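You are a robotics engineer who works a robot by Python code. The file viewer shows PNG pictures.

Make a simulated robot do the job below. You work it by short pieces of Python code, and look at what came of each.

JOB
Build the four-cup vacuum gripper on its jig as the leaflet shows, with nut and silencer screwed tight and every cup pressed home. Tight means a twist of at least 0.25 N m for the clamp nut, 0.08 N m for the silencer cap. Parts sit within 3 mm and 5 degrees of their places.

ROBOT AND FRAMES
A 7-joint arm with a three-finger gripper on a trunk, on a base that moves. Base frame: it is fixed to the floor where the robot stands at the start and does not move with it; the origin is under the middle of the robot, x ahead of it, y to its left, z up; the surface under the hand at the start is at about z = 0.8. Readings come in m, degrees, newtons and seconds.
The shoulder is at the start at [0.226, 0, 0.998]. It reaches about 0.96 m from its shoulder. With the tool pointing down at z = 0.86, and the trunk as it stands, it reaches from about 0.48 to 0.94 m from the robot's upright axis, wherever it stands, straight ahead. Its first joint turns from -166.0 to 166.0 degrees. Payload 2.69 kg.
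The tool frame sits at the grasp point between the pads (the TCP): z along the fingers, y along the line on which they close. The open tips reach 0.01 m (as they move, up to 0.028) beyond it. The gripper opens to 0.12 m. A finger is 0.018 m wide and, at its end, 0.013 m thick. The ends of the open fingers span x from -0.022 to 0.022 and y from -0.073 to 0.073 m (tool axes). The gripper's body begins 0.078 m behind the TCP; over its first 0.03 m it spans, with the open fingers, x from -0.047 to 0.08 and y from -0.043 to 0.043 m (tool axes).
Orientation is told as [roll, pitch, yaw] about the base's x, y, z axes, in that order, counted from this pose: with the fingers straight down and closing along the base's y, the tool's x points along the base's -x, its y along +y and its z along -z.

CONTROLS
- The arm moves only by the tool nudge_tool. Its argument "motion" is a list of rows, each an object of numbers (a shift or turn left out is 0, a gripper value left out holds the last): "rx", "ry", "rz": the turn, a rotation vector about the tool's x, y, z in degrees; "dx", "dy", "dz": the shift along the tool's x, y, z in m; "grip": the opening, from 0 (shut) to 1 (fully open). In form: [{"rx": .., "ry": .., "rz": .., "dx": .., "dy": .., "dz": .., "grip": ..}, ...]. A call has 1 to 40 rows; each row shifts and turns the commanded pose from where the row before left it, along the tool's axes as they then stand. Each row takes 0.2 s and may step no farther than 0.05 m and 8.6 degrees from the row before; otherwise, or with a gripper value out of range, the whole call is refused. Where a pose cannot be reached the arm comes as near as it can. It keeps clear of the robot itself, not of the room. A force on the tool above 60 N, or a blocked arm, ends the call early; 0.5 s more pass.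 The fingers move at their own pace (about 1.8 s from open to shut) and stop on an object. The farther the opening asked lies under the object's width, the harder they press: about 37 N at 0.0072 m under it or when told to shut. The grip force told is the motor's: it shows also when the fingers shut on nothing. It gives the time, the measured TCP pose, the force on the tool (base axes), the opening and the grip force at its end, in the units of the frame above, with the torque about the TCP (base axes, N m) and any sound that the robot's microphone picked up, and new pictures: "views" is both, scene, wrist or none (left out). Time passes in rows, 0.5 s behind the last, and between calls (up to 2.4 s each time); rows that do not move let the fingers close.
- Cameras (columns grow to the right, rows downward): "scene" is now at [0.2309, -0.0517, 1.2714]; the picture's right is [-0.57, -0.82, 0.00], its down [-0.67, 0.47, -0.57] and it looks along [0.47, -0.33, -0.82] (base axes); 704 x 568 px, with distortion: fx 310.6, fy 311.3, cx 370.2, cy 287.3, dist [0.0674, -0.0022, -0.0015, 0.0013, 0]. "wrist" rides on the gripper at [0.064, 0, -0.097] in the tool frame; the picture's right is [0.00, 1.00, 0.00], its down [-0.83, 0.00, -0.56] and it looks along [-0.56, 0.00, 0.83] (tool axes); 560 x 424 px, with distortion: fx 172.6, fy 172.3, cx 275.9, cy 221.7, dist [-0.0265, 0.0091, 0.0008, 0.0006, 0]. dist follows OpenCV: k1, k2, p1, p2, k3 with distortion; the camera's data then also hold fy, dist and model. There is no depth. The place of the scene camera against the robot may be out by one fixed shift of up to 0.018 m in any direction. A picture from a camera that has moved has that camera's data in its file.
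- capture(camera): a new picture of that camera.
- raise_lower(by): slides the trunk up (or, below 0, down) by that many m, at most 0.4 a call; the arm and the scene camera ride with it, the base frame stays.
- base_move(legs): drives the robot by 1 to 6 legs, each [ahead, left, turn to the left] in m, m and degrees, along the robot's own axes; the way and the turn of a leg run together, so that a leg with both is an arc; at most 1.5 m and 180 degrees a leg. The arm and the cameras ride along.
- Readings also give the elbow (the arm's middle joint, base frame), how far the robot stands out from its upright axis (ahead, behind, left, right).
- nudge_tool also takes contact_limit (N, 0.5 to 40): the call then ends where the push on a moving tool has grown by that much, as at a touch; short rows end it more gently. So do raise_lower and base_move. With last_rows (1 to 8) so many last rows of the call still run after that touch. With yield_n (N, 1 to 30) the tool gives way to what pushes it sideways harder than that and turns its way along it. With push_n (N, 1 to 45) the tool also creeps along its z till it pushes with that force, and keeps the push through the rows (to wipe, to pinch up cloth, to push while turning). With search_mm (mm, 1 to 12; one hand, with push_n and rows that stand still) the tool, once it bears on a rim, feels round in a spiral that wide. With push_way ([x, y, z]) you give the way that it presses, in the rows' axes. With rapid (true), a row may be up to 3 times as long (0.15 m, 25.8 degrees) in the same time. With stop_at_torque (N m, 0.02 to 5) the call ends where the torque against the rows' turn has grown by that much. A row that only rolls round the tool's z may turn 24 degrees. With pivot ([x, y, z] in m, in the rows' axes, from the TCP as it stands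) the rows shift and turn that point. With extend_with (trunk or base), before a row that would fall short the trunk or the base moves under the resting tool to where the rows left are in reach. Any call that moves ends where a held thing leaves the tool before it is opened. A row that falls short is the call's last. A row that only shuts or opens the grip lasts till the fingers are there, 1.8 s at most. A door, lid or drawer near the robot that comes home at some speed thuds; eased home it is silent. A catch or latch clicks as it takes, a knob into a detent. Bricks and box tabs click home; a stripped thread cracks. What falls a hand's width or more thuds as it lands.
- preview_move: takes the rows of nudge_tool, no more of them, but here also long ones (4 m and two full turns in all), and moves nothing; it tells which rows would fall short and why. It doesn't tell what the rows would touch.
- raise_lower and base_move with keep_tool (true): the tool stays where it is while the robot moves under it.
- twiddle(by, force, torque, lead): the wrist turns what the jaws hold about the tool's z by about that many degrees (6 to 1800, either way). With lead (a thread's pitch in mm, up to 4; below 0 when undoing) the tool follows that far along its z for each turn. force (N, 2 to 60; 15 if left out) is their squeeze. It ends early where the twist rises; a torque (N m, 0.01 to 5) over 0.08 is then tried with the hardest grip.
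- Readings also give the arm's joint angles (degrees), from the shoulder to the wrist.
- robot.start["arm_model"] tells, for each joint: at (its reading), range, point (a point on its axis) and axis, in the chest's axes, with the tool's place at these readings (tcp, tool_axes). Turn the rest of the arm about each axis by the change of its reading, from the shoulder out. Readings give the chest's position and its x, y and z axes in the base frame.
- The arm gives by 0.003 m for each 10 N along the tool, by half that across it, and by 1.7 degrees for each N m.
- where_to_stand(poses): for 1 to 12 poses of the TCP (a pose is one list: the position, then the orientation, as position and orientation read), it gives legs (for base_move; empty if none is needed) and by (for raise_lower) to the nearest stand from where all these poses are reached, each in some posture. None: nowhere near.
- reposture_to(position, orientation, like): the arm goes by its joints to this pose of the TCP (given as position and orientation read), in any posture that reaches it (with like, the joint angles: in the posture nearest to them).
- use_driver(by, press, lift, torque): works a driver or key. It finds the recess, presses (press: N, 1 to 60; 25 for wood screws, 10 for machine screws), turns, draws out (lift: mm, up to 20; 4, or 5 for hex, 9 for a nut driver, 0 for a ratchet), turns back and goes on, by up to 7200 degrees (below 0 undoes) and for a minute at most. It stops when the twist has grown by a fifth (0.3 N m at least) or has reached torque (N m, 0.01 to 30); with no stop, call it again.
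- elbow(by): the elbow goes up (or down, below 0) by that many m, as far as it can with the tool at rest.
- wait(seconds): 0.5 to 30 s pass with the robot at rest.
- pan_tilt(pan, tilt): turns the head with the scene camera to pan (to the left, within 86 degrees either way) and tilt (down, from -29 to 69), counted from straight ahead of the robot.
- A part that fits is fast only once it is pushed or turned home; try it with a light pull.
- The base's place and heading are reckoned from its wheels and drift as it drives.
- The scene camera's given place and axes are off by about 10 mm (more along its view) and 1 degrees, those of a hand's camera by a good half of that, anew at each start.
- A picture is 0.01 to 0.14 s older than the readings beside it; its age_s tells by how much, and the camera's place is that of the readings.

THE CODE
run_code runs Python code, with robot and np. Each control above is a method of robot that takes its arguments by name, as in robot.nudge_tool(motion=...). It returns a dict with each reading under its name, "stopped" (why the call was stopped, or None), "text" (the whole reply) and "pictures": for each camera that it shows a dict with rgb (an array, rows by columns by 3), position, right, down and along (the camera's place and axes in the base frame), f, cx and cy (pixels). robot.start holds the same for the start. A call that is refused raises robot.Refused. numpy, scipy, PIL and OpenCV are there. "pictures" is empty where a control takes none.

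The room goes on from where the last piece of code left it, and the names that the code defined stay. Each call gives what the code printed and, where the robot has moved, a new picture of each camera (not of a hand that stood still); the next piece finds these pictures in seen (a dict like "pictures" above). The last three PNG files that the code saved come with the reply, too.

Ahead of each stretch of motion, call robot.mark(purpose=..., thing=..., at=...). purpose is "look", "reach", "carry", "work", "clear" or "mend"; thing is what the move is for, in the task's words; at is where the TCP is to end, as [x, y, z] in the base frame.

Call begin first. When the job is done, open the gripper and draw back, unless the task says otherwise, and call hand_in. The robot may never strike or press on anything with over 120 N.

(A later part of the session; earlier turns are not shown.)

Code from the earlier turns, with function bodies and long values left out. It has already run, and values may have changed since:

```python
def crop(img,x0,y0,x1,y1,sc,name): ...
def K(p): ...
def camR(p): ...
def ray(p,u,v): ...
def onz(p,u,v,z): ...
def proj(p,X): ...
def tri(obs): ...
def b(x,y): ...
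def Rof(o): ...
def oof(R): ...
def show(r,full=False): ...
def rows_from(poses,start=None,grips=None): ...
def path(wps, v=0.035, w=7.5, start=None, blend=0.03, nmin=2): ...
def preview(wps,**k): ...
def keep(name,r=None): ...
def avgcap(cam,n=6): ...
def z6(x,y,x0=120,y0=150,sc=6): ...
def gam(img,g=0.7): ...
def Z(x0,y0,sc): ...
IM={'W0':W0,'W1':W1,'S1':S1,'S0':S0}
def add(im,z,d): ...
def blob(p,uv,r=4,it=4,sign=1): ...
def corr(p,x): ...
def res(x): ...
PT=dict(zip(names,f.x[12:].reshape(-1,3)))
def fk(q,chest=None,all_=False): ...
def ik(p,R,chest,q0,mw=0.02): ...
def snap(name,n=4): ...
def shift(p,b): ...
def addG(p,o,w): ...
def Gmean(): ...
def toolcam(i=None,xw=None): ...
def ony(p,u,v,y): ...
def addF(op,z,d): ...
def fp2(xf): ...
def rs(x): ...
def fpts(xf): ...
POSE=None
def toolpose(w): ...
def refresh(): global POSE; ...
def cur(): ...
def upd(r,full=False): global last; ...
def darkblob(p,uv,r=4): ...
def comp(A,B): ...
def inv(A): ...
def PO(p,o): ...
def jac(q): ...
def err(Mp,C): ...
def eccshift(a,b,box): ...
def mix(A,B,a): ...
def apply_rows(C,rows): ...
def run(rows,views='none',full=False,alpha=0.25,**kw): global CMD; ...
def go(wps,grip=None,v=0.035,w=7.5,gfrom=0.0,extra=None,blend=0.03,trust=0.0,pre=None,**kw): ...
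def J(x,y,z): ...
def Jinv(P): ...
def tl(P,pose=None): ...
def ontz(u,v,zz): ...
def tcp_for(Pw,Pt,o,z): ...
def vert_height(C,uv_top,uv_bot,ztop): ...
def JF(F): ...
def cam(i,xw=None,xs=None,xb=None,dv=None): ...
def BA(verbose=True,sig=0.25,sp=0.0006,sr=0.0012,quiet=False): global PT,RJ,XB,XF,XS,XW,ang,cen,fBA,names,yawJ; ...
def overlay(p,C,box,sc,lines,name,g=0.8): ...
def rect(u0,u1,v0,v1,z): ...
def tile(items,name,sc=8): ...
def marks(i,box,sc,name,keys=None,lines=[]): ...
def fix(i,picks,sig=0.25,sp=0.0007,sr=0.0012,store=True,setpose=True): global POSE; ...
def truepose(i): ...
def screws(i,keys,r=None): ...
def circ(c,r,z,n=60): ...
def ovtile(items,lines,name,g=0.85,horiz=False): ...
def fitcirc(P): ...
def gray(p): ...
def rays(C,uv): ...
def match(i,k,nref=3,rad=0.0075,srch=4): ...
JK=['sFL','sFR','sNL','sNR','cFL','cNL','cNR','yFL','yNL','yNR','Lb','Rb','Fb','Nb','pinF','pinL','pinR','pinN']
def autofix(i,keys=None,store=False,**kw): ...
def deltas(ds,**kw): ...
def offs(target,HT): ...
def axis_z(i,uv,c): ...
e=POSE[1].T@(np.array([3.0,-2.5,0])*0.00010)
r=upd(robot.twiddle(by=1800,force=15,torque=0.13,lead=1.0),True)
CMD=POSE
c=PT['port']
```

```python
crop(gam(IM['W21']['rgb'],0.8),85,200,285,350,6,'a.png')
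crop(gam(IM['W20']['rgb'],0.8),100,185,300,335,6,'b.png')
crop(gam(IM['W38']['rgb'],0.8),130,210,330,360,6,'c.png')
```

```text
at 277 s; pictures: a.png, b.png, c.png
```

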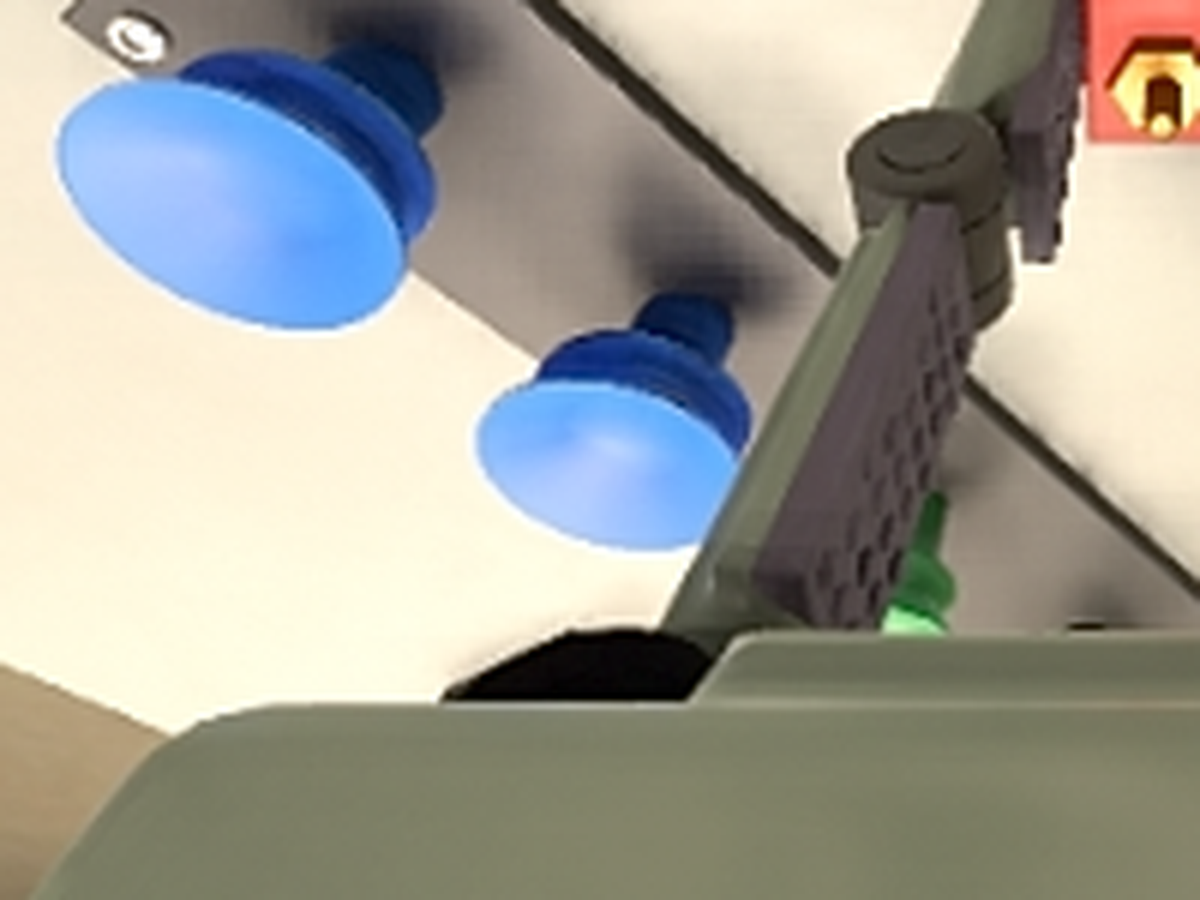

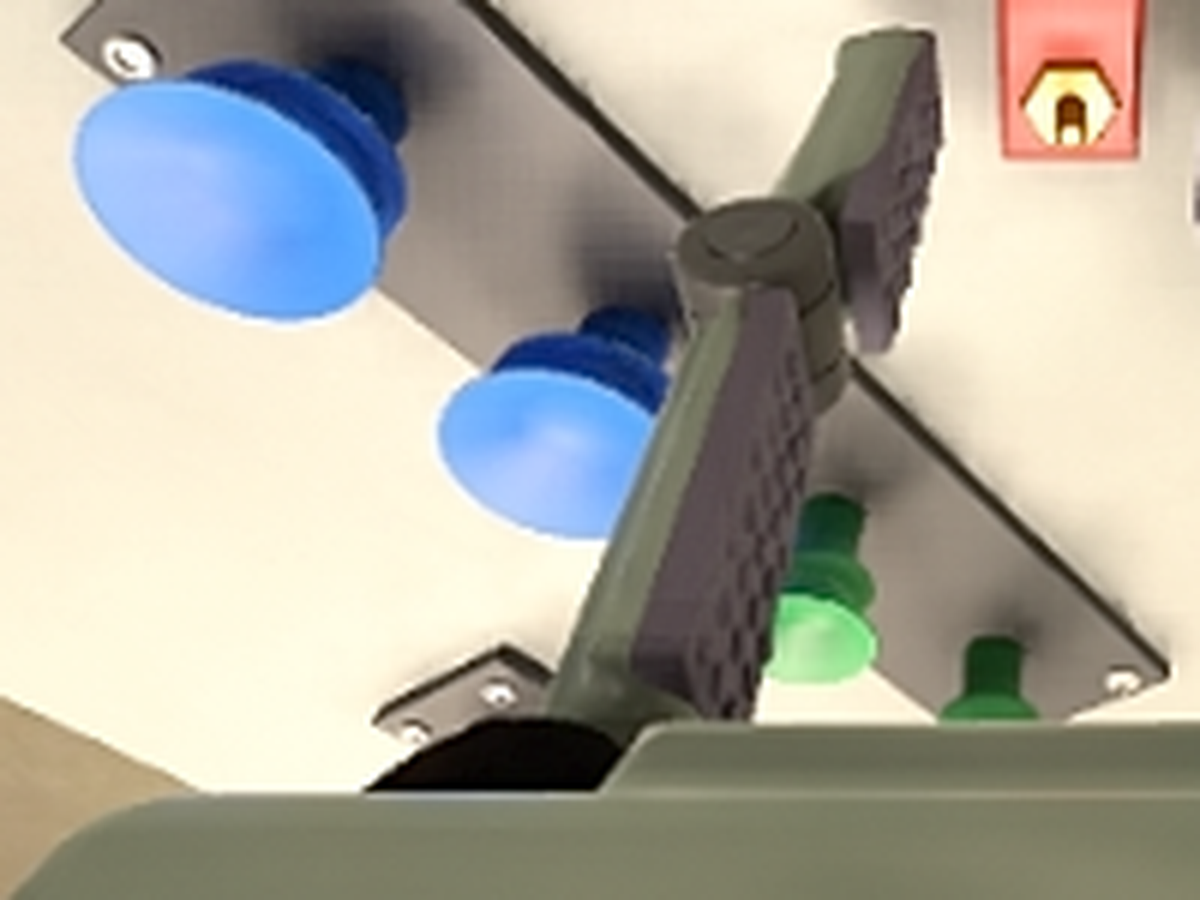

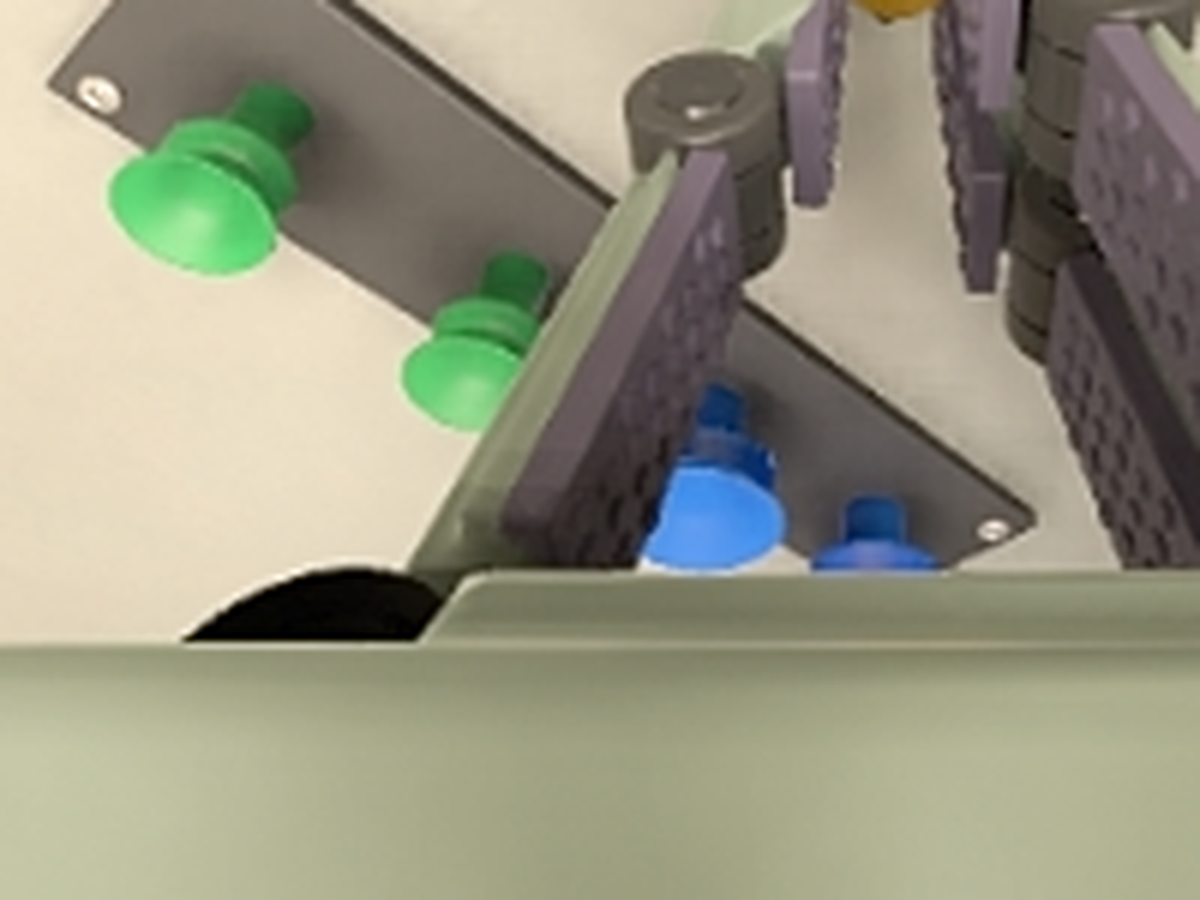

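```python
for k in('b1','b2','g1','g2'): print(k,np.round(PT[k],4),Jinv(PT[k]))
L=[]
for k in('b1','b2'):
    c=PT[k];L+=[(circ(c,0.020,0.834),'red'),(circ(c,0.017,0.822),'yellow'),(circ(c,0.0075,0.804),'white')]
for k in('g1','g2'):
    c=PT[k];L+=[(circ(c,0.013,0.834),'red'),(circ(c,0.011,0.822),'yellow'),(circ(c,0.006,0.804),'white')]
ovtile([('W21',(85,200,225,300),9)],L,'a.png',0.7)
ovtile([('W38',(135,210,295,320),8)],L,'b.png',0.7)
ovtile([('W20',(100,185,300,335),6)],L,'c.png',0.7)
```

```text
b1 [ 0.3953 -0.4923  0.8328] [221.8  60.9 832.8]
b2 [ 0.366 -0.543  0.834] [280.3  59.8 834. ]
g1 [ 0.3368 -0.5957  0.8336] [340.6  59.8 833.6]
g2 [ 0.308  -0.6481  0.8338] [400.4  60.  833.8]
at 277 s; pictures: a.png, b.png, c.png
```

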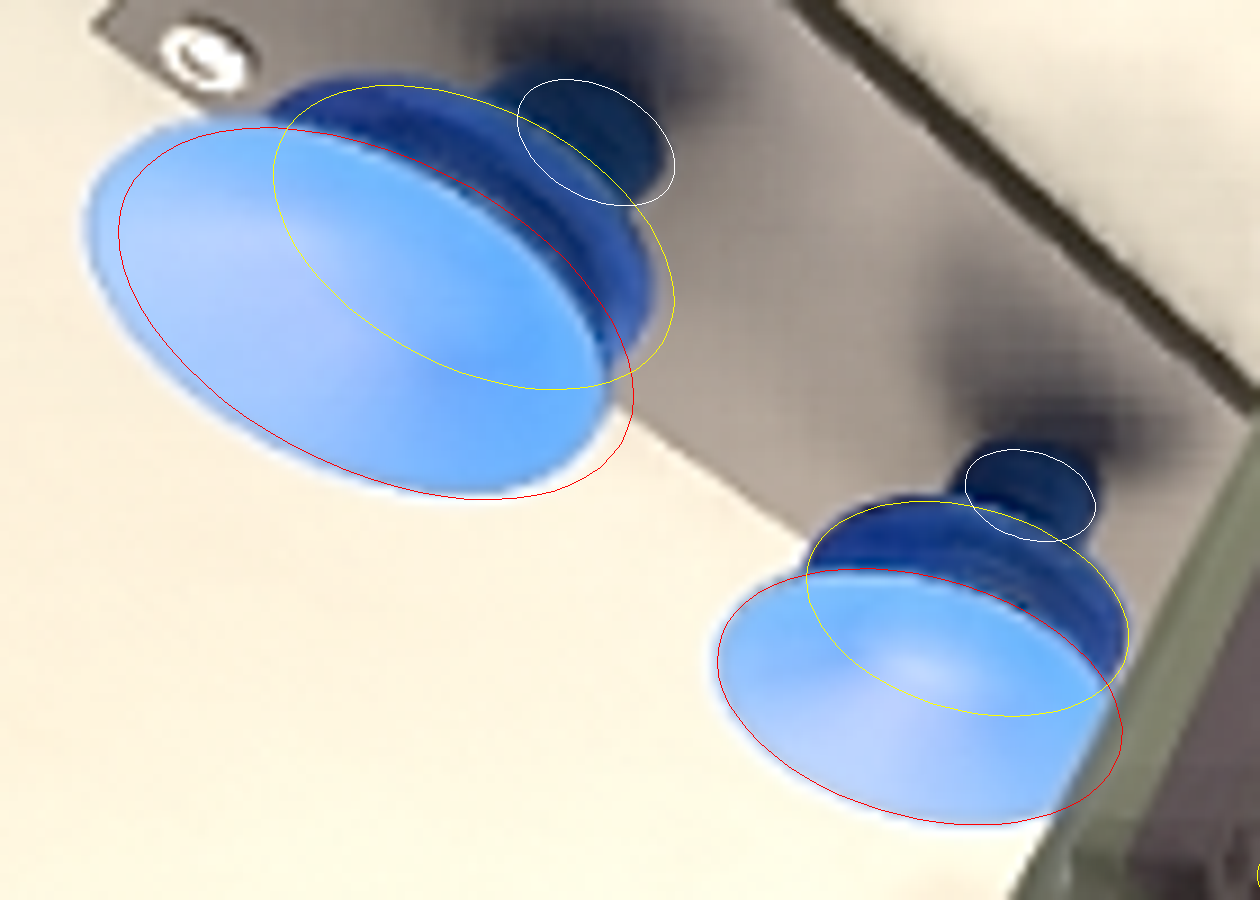

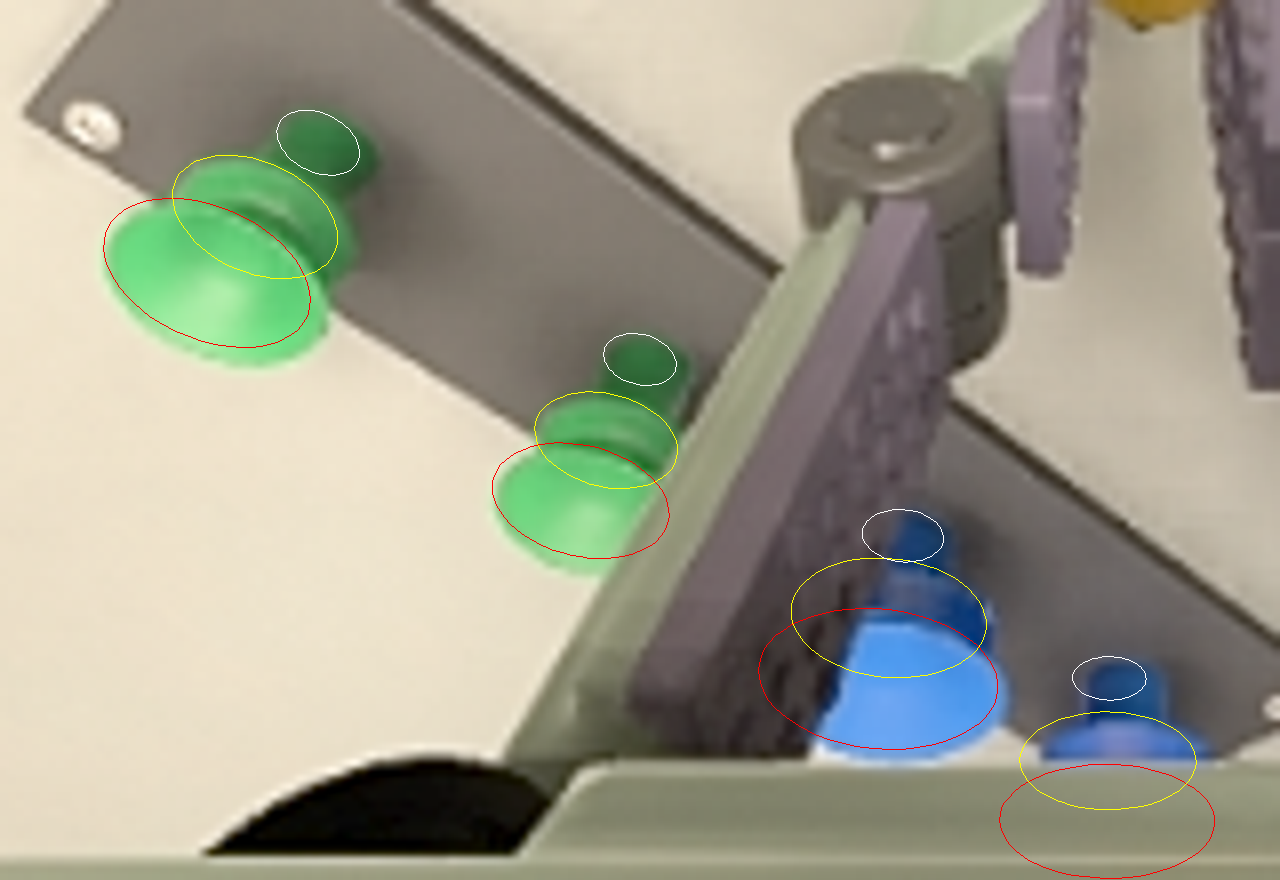

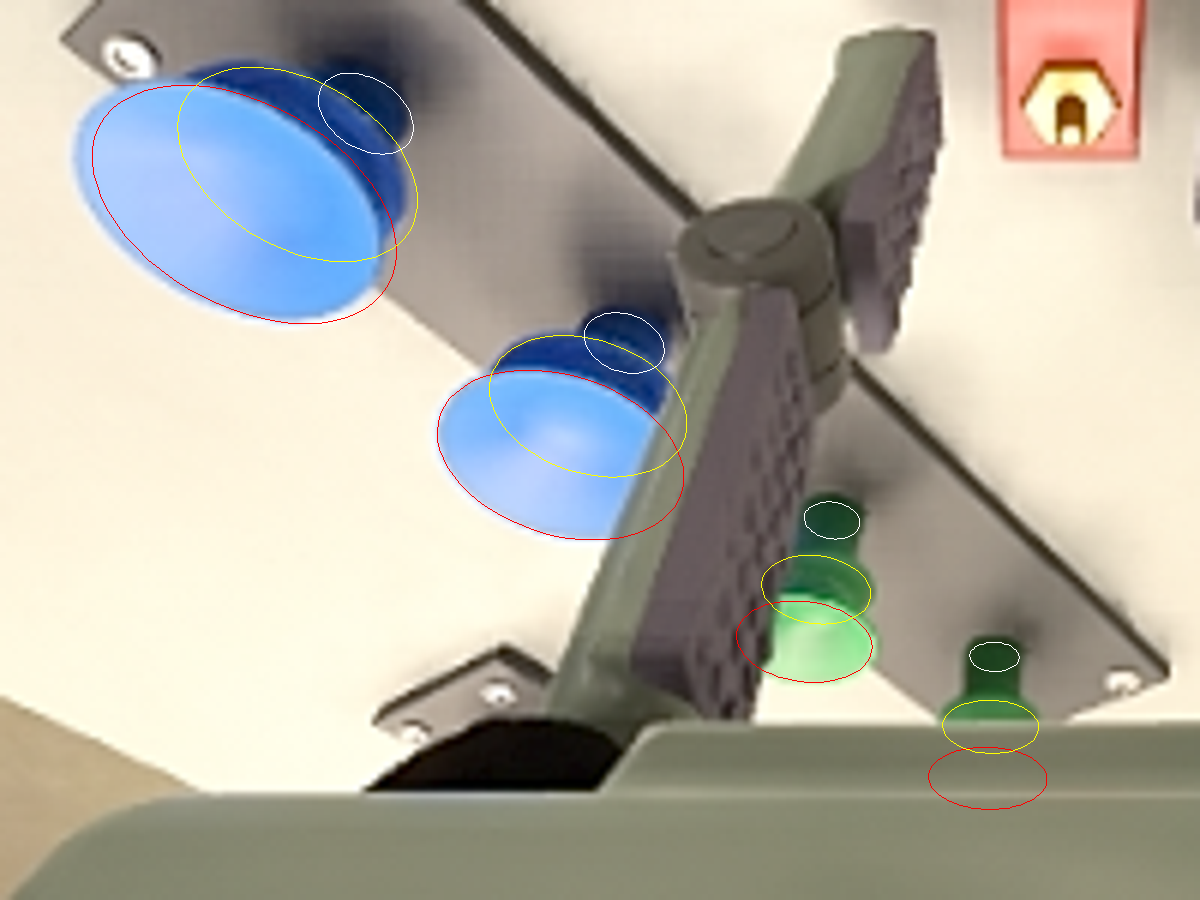

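```python
PT['b1']=J(220.4,60,0.834) if J(0,0,0.834)[2]<1 and J(0,0,0.834)[2]>0.5 else J(220.4,60,834)
print(PT['b1'])
p0=CMD[0].copy(); b=np.array(PT['b1'])
pm=J(150,32,0.834); pm=np.array([pm[0],pm[1],0.935])
wps=[([p0[0],p0[1],0.944],82.3),(pm,66),([b[0],b[1],0.895],61),([b[0],b[1],0.873],61)]
preview(wps,v=0.04,blend=0.02)
ps=path(wps,v=0.04,blend=0.02,start=CMD)
for p in ps: print(Jinv(p[0]))
```

```text
[ 0.3952 -0.4907  0.834 ]
every row is in reach
[-52.8 -54.6 905.4]
[-52.8 -54.6 932.4]
[-28.9 -44.4 942.9]
[  5.6 -29.7 941.4]
[ 40.1 -14.9 939.9]
[ 74.6  -0.2 938.3]
[109.1  14.5 936.8]
[143.6  29.3 935.1]
[175.2  42.  920.7]
[206.1  54.3 903.1]
[220.4  60.  885.4]
[220.4  60.  873. ]
at 277 s; pictures: scene, wrist
```

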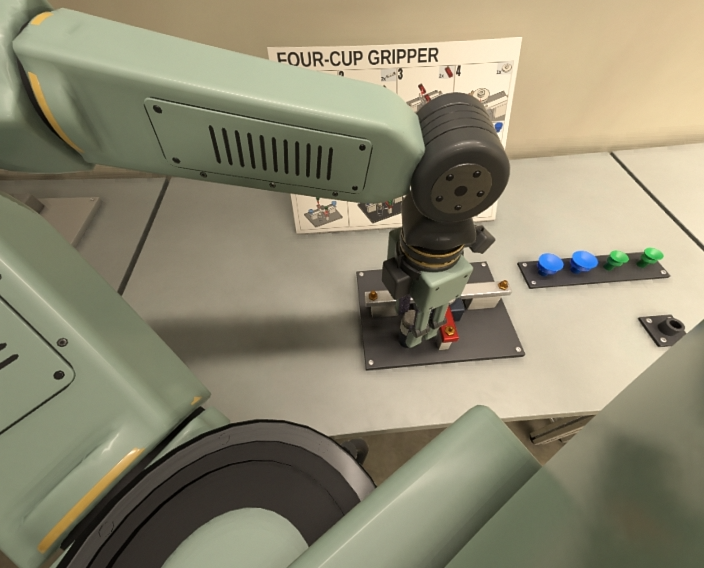

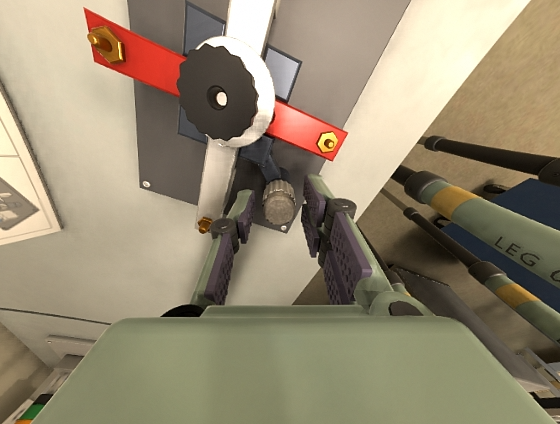

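```python
robot.mark(purpose='clear',thing='silencer cap',at=[float(p0[0]),float(p0[1]),0.94])
ps=path(wps,v=0.04,blend=0.02,start=CMD)
robot.mark(purpose='reach',thing='first blue cup',at=[float(b[0]),float(b[1]),0.848])
r=go(wps,v=0.04,blend=0.02,grip=0.45,gfrom=0.2,extra=[{}])
W,S=snap('47',3)
autofix('W47')
L=[]
for k in('b1','b2'):
    c=PT[k];L+=[(circ(c,0.020,0.834),'red')]
ovtile([('W47',(180,60,380,260),5)],L,'a.png',0.8)
```

```text
t 279.5 F [-0.3, -1.0, -0.5] T [0.0, 0.02, 0.0] open 0.0542 gf 0.0 stop None q [31.1, 105.5, 89.0, 92.1, 74.6, 90.5, -4.5]
    {"joints allow a turn about the tool's z of": [170.0, -170.0]}
   pose [ 0.3942 -0.4883  0.8733] [-0.16 -0.01 60.96]
   meas-cmd [-1.03  2.42  0.28 -0.07 -0.15 -0.04]
autofix: too few []
at 280 s; pictures: scene, wrist, a.png
```

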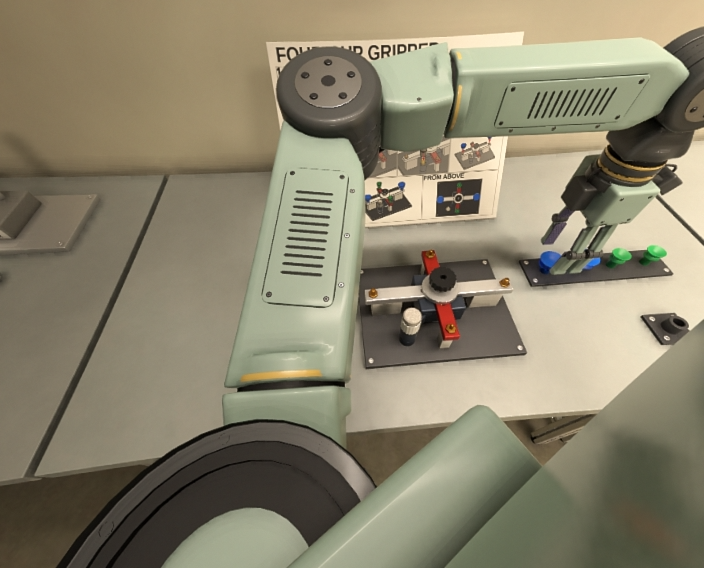

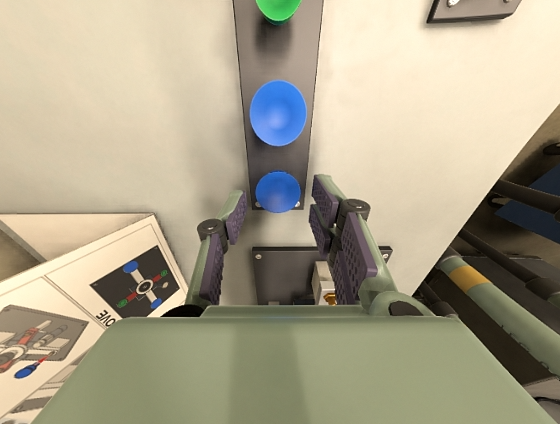

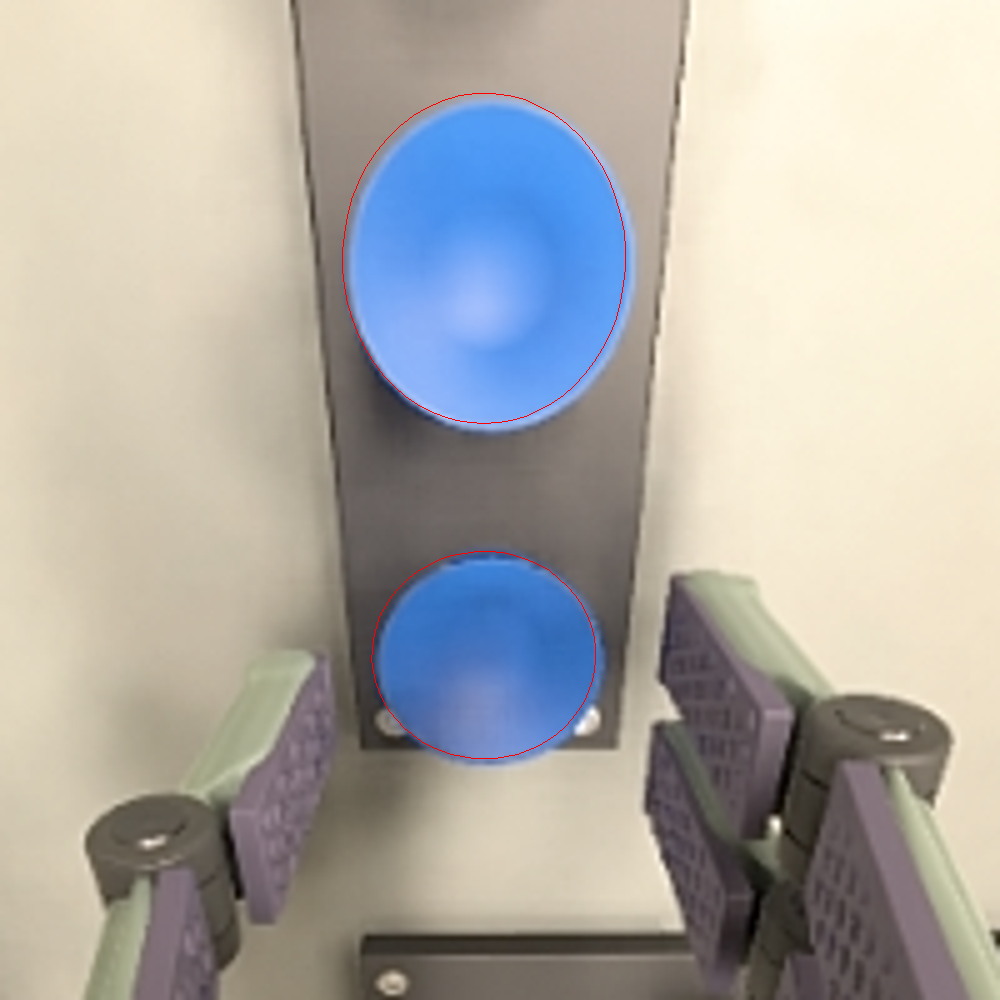

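```python
from scipy.ndimage import map_coordinates
def rimpts(i,uv0,col,rmax=45,angs=None,rmin=5):
    a=IM[i]['rgb'].astype(float)
    f=(a[...,2]-a[...,0]) if col=='b' else (a[...,1]-a[...,0])
    out=[]
    for t in np.radians(angs if angs is not None else np.arange(0,360,10)):
        rr=np.arange(rmin,rmax,0.1);u=uv0[0]+rr*np.cos(t);v=uv0[1]+rr*np.sin(t)
        s=map_coordinates(f,[v,u],order=1)
        j=np.where(s<15)[0]
        if len(j)==0: continue
        j=j[0]
        hi=s[max(j-35,0)];lo=s[min(j+15,len(s)-1)];th=(hi+lo)/2
        k=j+15
        k=min(k,len(s)-1)
        while k>0 and s[k]<th:k-=1
        out.append((u[k],v[k]))
    return np.array(out)
def rimfit(i,uv0,col,z,**k):
    pts=rimpts(i,uv0,col,**k);P=np.array([onz(cam(i),u,v,z) for u,v in pts])
    keep=np.ones(len(P),bool)
    for it in range(3):
        c,r=fitcirc(P[keep]);res=np.linalg.norm(P[:,:2]-c,axis=1)-r;keep=abs(res)<max(0.0003,2*res[keep].std())
    print('centre',np.round(c,4),Jinv([c[0],c[1],z]),'r',round(r*1e3,2),'rms',round(res[keep].std()*1e3,2),keep.sum(),len(P))
    return np.array([c[0],c[1],z]),r
c1,r1=rimfit('W47',(278,192),'b',0.834)
c2,r2=rimfit('W47',(278,113),'b',0.834)
print(np.linalg.norm(c1-c2), tl(c1))
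```

```text
centre [ 0.3948 -0.489 ] [219.2  58.9 834. ] r 20.13 rms 0.11 31 36
centre [ 0.3656 -0.5417] [279.4  58.8 834. ] r 20.08 rms 0.05 36 36
0.06024237761897759 [ 0.0004 -0.0008  0.0393]
at 280 s; pictures: none, as the robot has not moved
```

```python
HT=np.array([0,0.0004,0.012])
e=offs(c1,HT);print(e)
robot.mark(purpose='reach',thing='first blue cup',at=[float(c1[0]),float(c1[1]),0.846])
r=deltas([e+[0,0,-0.006],[0,0,-0.007],[0,0,-0.007],[0,0,-0.007]],contact_limit=5)
if not r['stopped']:
    r=run([dict(grip=0.265),{},{}])
W,S=snap('48',3)
crop(gam(W['rgb'],0.8),200,130,360,290,6,'a.png')
```

```text
[ 0.001 -0.001  0.   ]
t 281.1 F [-0.6, 0.2, 0.5] T [0.03, 0.03, 0.01] open 0.0542 gf 0.1 stop None q [31.2, 103.7, 90.9, 92.9, 76.5, 88.4, -4.7]
    {"joints allow a turn about the tool's z of": [170.0, -170.0]}
   pose [ 0.3963 -0.4901  0.8476] [-0.16  0.01 60.92]
   meas-cmd [ 0.38  0.93  1.49 -0.07 -0.1  -0.06]
t 282.4 F [-0.2, 0.1, -0.5] T [0.04, 0.0, 0.02] open 0.0376 gf 21.6 stop None q [31.2, 103.7, 90.9, 92.9, 76.5, 88.4, -4.7]
    {'mean force': [0.07, -0.05, -0.21], "joints allow a turn about the tool's z of": [170.0, -170.0]}
   pose [ 0.3963 -0.49    0.8476] [-0.17  0.01 60.92]
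   meas-cmd [ 0.31  0.79  1.12 -0.06 -0.09 -0.05]
at 282 s; pictures: scene, wrist, a.png
```

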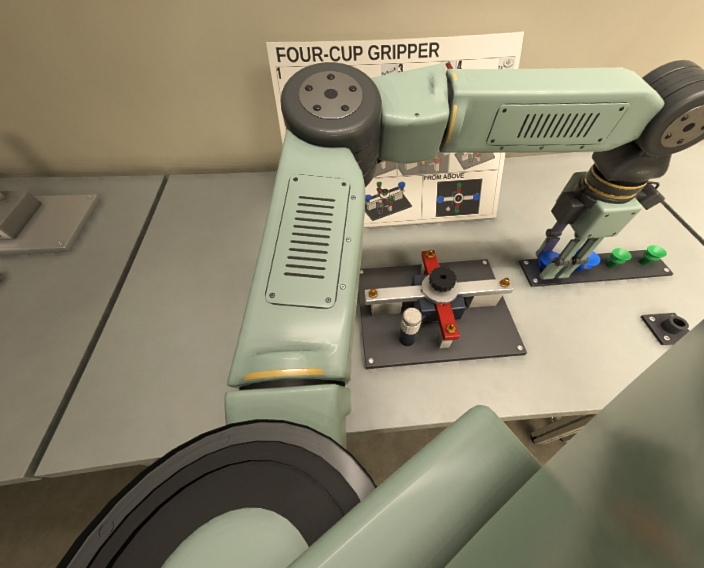

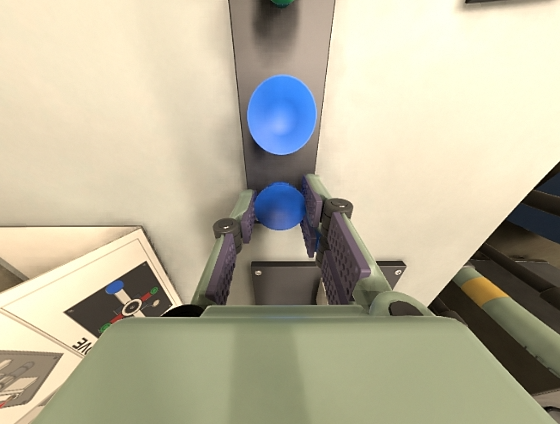

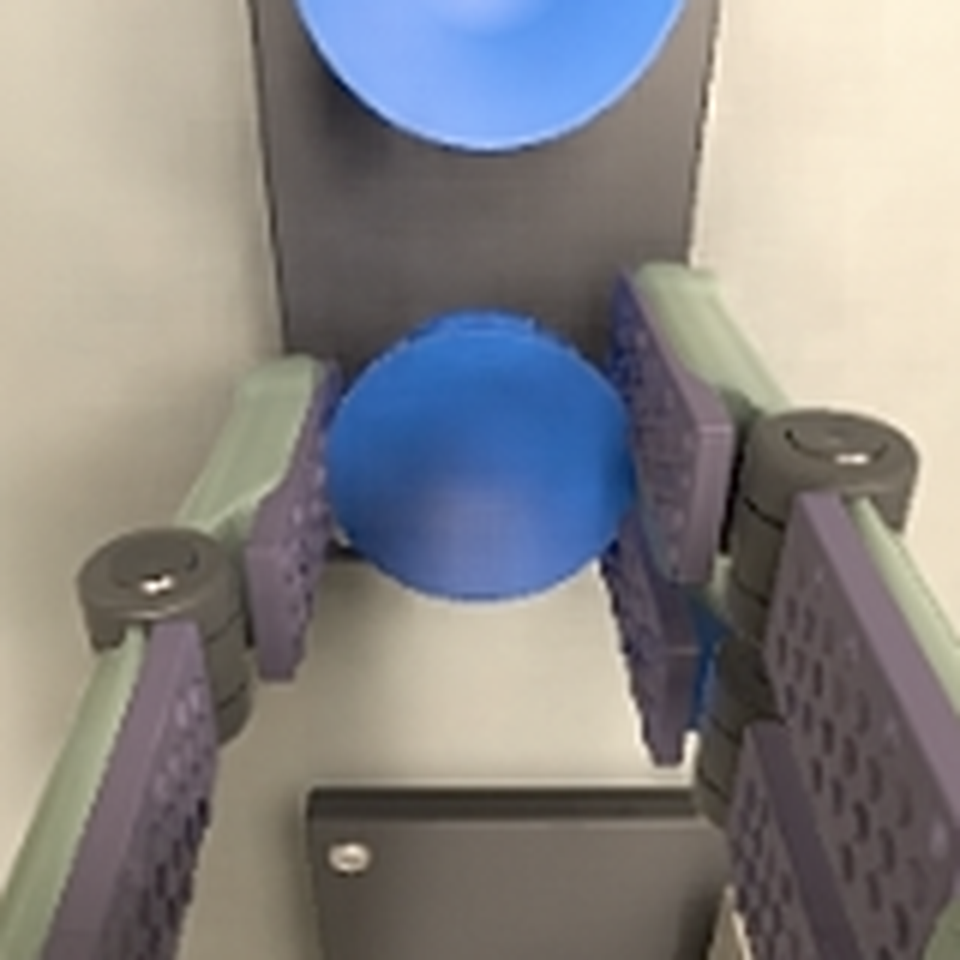

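```python
def rimtool(i,uv0,col,rad,angs,**k):
    pts=rimpts(i,uv0,col,angs=angs,**k)
    from scipy.optimize import least_squares
    def f(x):
        P=np.array([ontz(u,v,x[2]) for u,v in pts]);return (np.linalg.norm(P[:,:2]-x[:2],axis=1)-rad)*1e3
    s=least_squares(f,[0,0,0.013],loss='soft_l1',f_scale=0.15,x_scale=1e-3)
    print('rim in tool',np.round(s.x*1e3,2),'rms',round(np.std(s.fun),2),len(pts));return s.x,pts
ang=np.r_[np.arange(35,150,8),np.arange(195,225,8),np.arange(315,335,8)]
x,pts=rimtool('W48',(280,207),'b',0.0201,ang,rmax=30)
def tcirc(c,r,z): 
    return np.array([POSE[0]+POSE[1]@p for p in circ(c,r,z)])
def tov(i,box,sc,circs,name='a.png',g=0.7,extra=[]):
    overlay(IM[i],toolcam(),box,sc,[(circ(c,r,z),col) for c,r,z,col in circs]+extra,name,g)
tov('W48',(240,165,320,245),12,[(x,0.0201,x[2],'red'),(x,0.017,x[2]+0.013,'yellow'),(x,0.0088,x[2]+0.031,'white')])
c2b,_=rimfit('W48',(282,115),'b',0.834)
```

```text
rim in tool [ 1.17  0.6  10.21] rms 0.35 20
centre [ 0.3663 -0.5418] [279.2  59.5 834. ] r 20.25 rms 0.05 36 36
at 282 s; pictures: a.png
```

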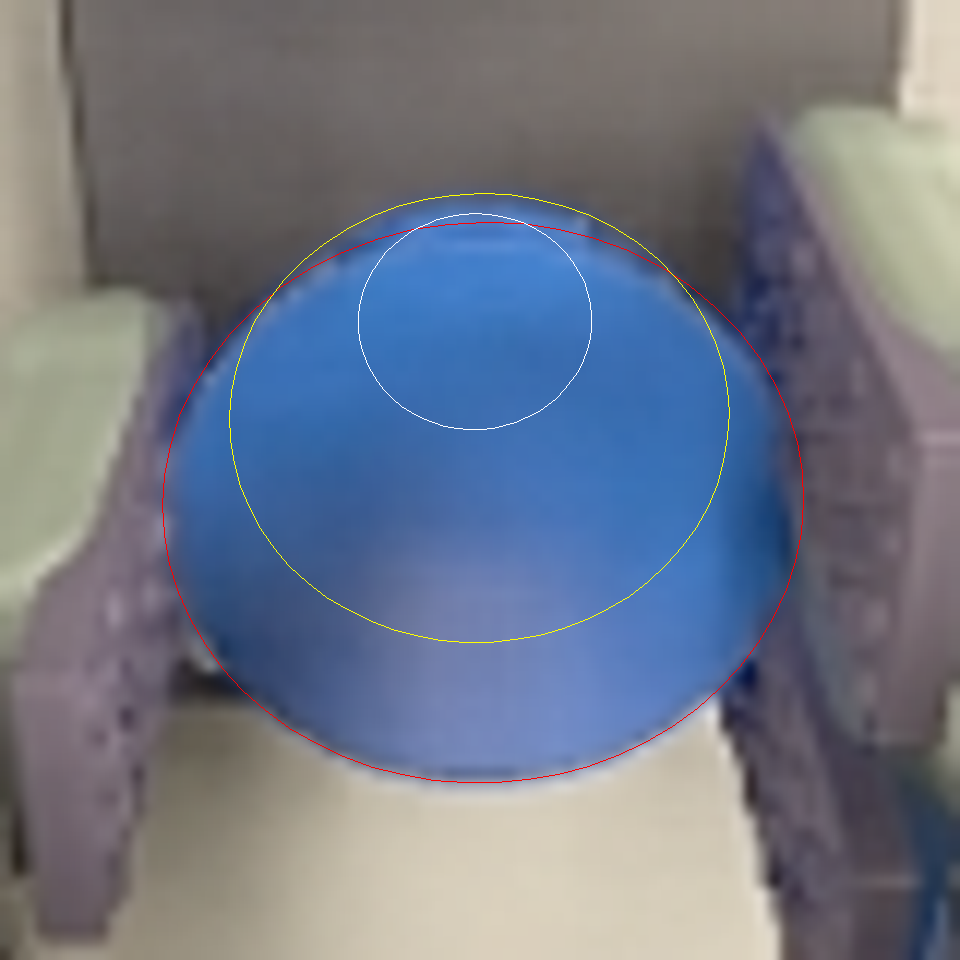

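```python
def rimtool(i,uv0,col,rad,angs,zfix=None,extra=[],**k):
    pts=np.array(list(rimpts(i,uv0,col,angs=angs,**k))+list(extra))
    from scipy.optimize import least_squares
    def f(x):
        z=zfix if zfix is not None else x[2]
        P=np.array([ontz(u,v,z) for u,v in pts]);return np.r_[(np.linalg.norm(P[:,:2]-x[:2],axis=1)-rad)*1e3,(x[2]-z)*1e3]
    s=least_squares(f,[0,0,0.013],loss='soft_l1',f_scale=0.15,x_scale=1e-3)
    print('rim in tool',np.round(s.x*1e3,2),'rms',round(np.std(s.fun),2),len(pts));return s.x,pts
ang=np.r_[np.arange(50,150,6)]
x,pts=rimtool('W48',(280,207),'b',0.0201,ang,zfix=0.0132,rmax=30)
x2,pts=rimtool('W48',(280,207),'b',0.0201,ang,extra=[(280,184.2)]*3,rmax=30)
tov('W48',(240,165,320,245),12,[(x,0.0201,x[2],'red'),(x,0.017,x[2]+0.013,'yellow'),(x,0.0088,x[2]+0.031,'white')])
```

```text
rim in tool [-1.08  0.76 13.2 ] rms 0.09 17
rim in tool [-0.64  0.76 12.62] rms 0.08 20
at 282 s; pictures: a.png
```

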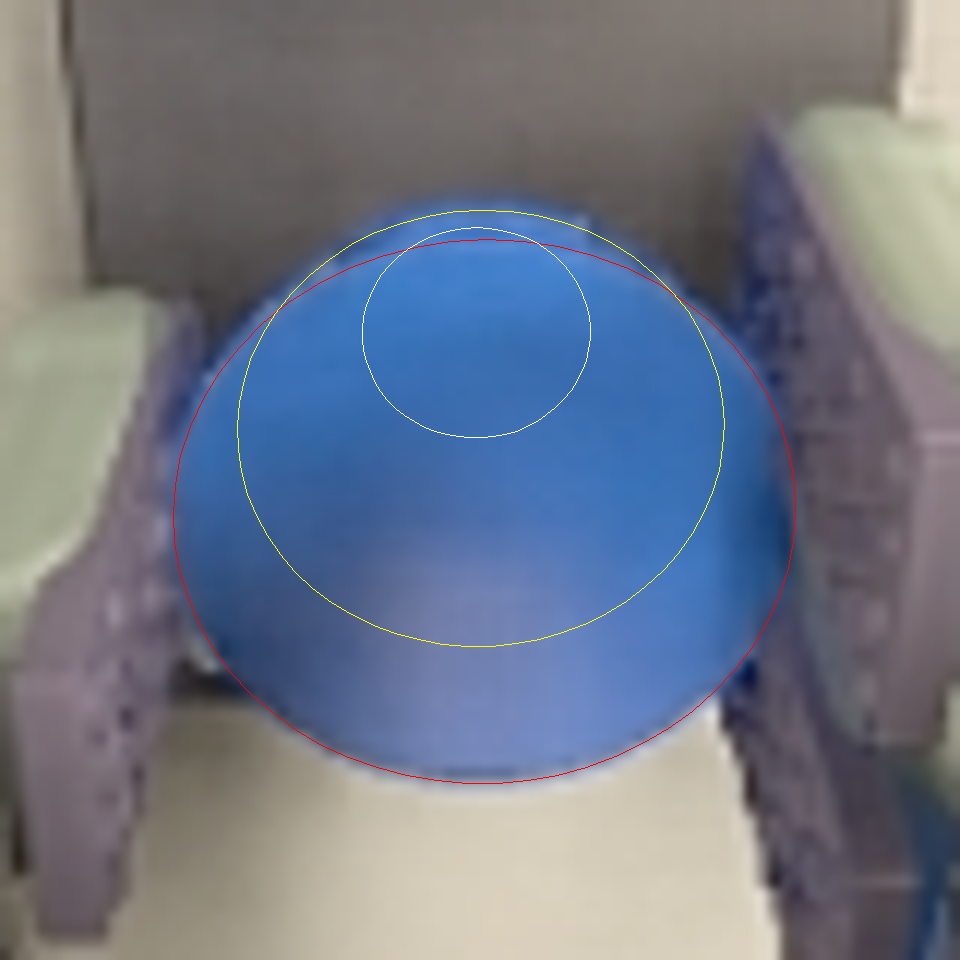

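```python
HT=np.array([-0.0007,0.0007,0.044])
t=tcp_for(PT['Lb'],HT,61,0.9235);p0=CMD[0].copy()
def Jz(u,v,z): p=np.array(J(u,v,z));return p
wps=[([p0[0],p0[1],0.895],61),(Jz(140,45,0.952),61),(Jz(-60,8,0.956),61),([t[0],t[1],0.942],61),(t,61)]
for p in path(wps,v=0.04,blend=0.02,start=CMD): print(Jinv(p[0]))
robot.mark(purpose='carry',thing='first blue cup',at=[float(t[0]),float(t[1]),0.907])
r=go(wps,v=0.04,blend=0.02,pre=[dict(grip=0.235),dict(dz=-0.006),dict(dz=-0.010)],extra=[{}])
W,S=snap('49',3)
autofix('W49')
```

```text
[219.9  60.7 859.1]
[219.9  60.7 886. ]
[197.   56.2 911.3]
[166.9  50.3 932.8]
[136.   44.3 951.6]
[ 99.3  37.5 952.8]
[ 62.5  30.7 953.5]
[ 25.7  23.9 954.3]
[-11.1  17.  955. ]
[-47.9  10.2 955.8]
[-83.7   4.5 948.3]
[-103.     1.6  935.7]
[-103.3    1.5  923.5]
t 285.9 F [0.1, 0.2, 0.4] T [-0.04, 0.03, 0.03] open 0.0376 gf 35.7 stop None q [-25.4, 103.4, 65.5, 134.2, 63.2, 97.4, 5.7]
    {"joints allow a turn about the tool's z of": [170.0, -190.0]}
   pose [ 0.5001 -0.178   0.9223] [-0.07 -0.17 60.9 ]
   meas-cmd [-0.73  1.23 -1.24  0.12 -0.14 -0.1 ]
autofix: too few ['sFL', 'sNL']
at 286 s; pictures: scene, wrist
```

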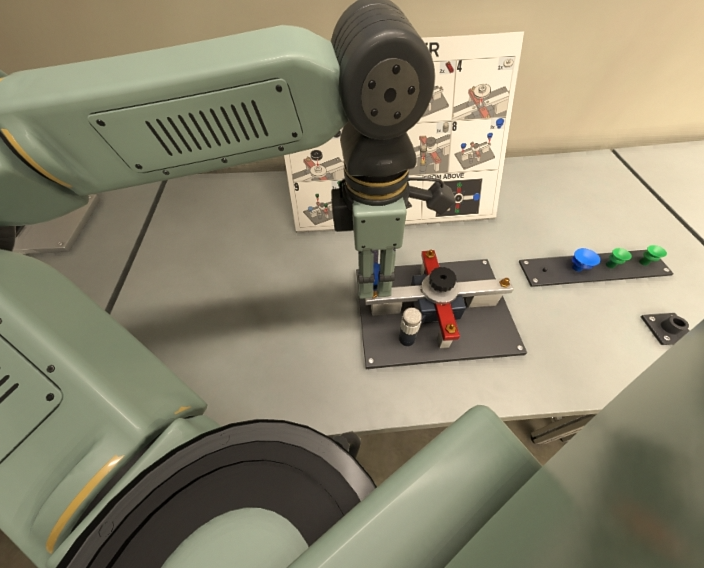

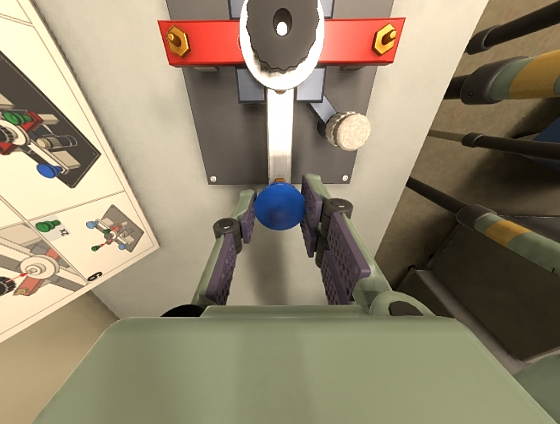

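```python
marks('W49',(150,10,410,250),4,'b.png',keys=['sFL','sNL','Lb','Fb','Nb'])
x,pts=rimtool('W49',(280,207),'b',0.0201,np.arange(50,150,6),zfix=0.0128,rmax=30)
Lb=np.array(PT['Lb'])
Cw=cam('W49')
hexl=[(circ(Lb,0.008,0.863),'red'),(circ(Lb,0.004,0.8715),'cyan'),(np.array([Jz(-60,11.6,0.860),Jz(-115,11.8,0.860)]),'lime'),(np.array([Jz(-60,-10.4,0.860),Jz(-115,-10.2,0.860)]),'lime')]
ovtile([('W49',(240,155,320,235),12)],hexl,'a.png',0.8)
print(JK, [k for k in PT])
print(tl(Lb))
crop(gam(S['rgb'],0.8),340,240,420,320,12,'c.png')
```

```text
rim in tool [-0.58  0.66 12.8 ] rms 0.05 17
['sFL', 'sFR', 'sNL', 'sNR', 'cFL', 'cNL', 'cNR', 'yFL', 'yNL', 'yNR', 'Lb', 'Rb', 'Fb', 'Nb', 'pinF', 'pinL', 'pinR', 'pinN'] ['Fb', 'Fli', 'Flo', 'Fri', 'Fro', 'Lb', 'Lcf', 'Lcn', 'Lfi', 'Lfo', 'Lh', 'Lni', 'Lno', 'Lof', 'Lon', 'Nb', 'Nli', 'Nlo', 'Nri', 'Nro', 'Rb', 'Rfi', 'Rfo', 'Rni', 'Rno', 'a1b', 'a1h', 'a2b', 'a2h', 'b1', 'b2', 'cFL', 'cNL', 'cNR', 'captop', 'g1', 'g2', 'leafL', 'nut', 'pinF', 'pinL', 'pinN', 'pinR', 'port', 'r1b', 'r1c1', 'r1c2', 'r1c3', 'r1h', 'r2h', 'sFL', 'sFR', 'sNL', 'sNR', 'stud', 'washh', 'yFL', 'yNL', 'yNR', 'ytop']
[ 0.0002 -0.0005  0.0504]
at 286 s; pictures: b.png, a.png, c.png
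```

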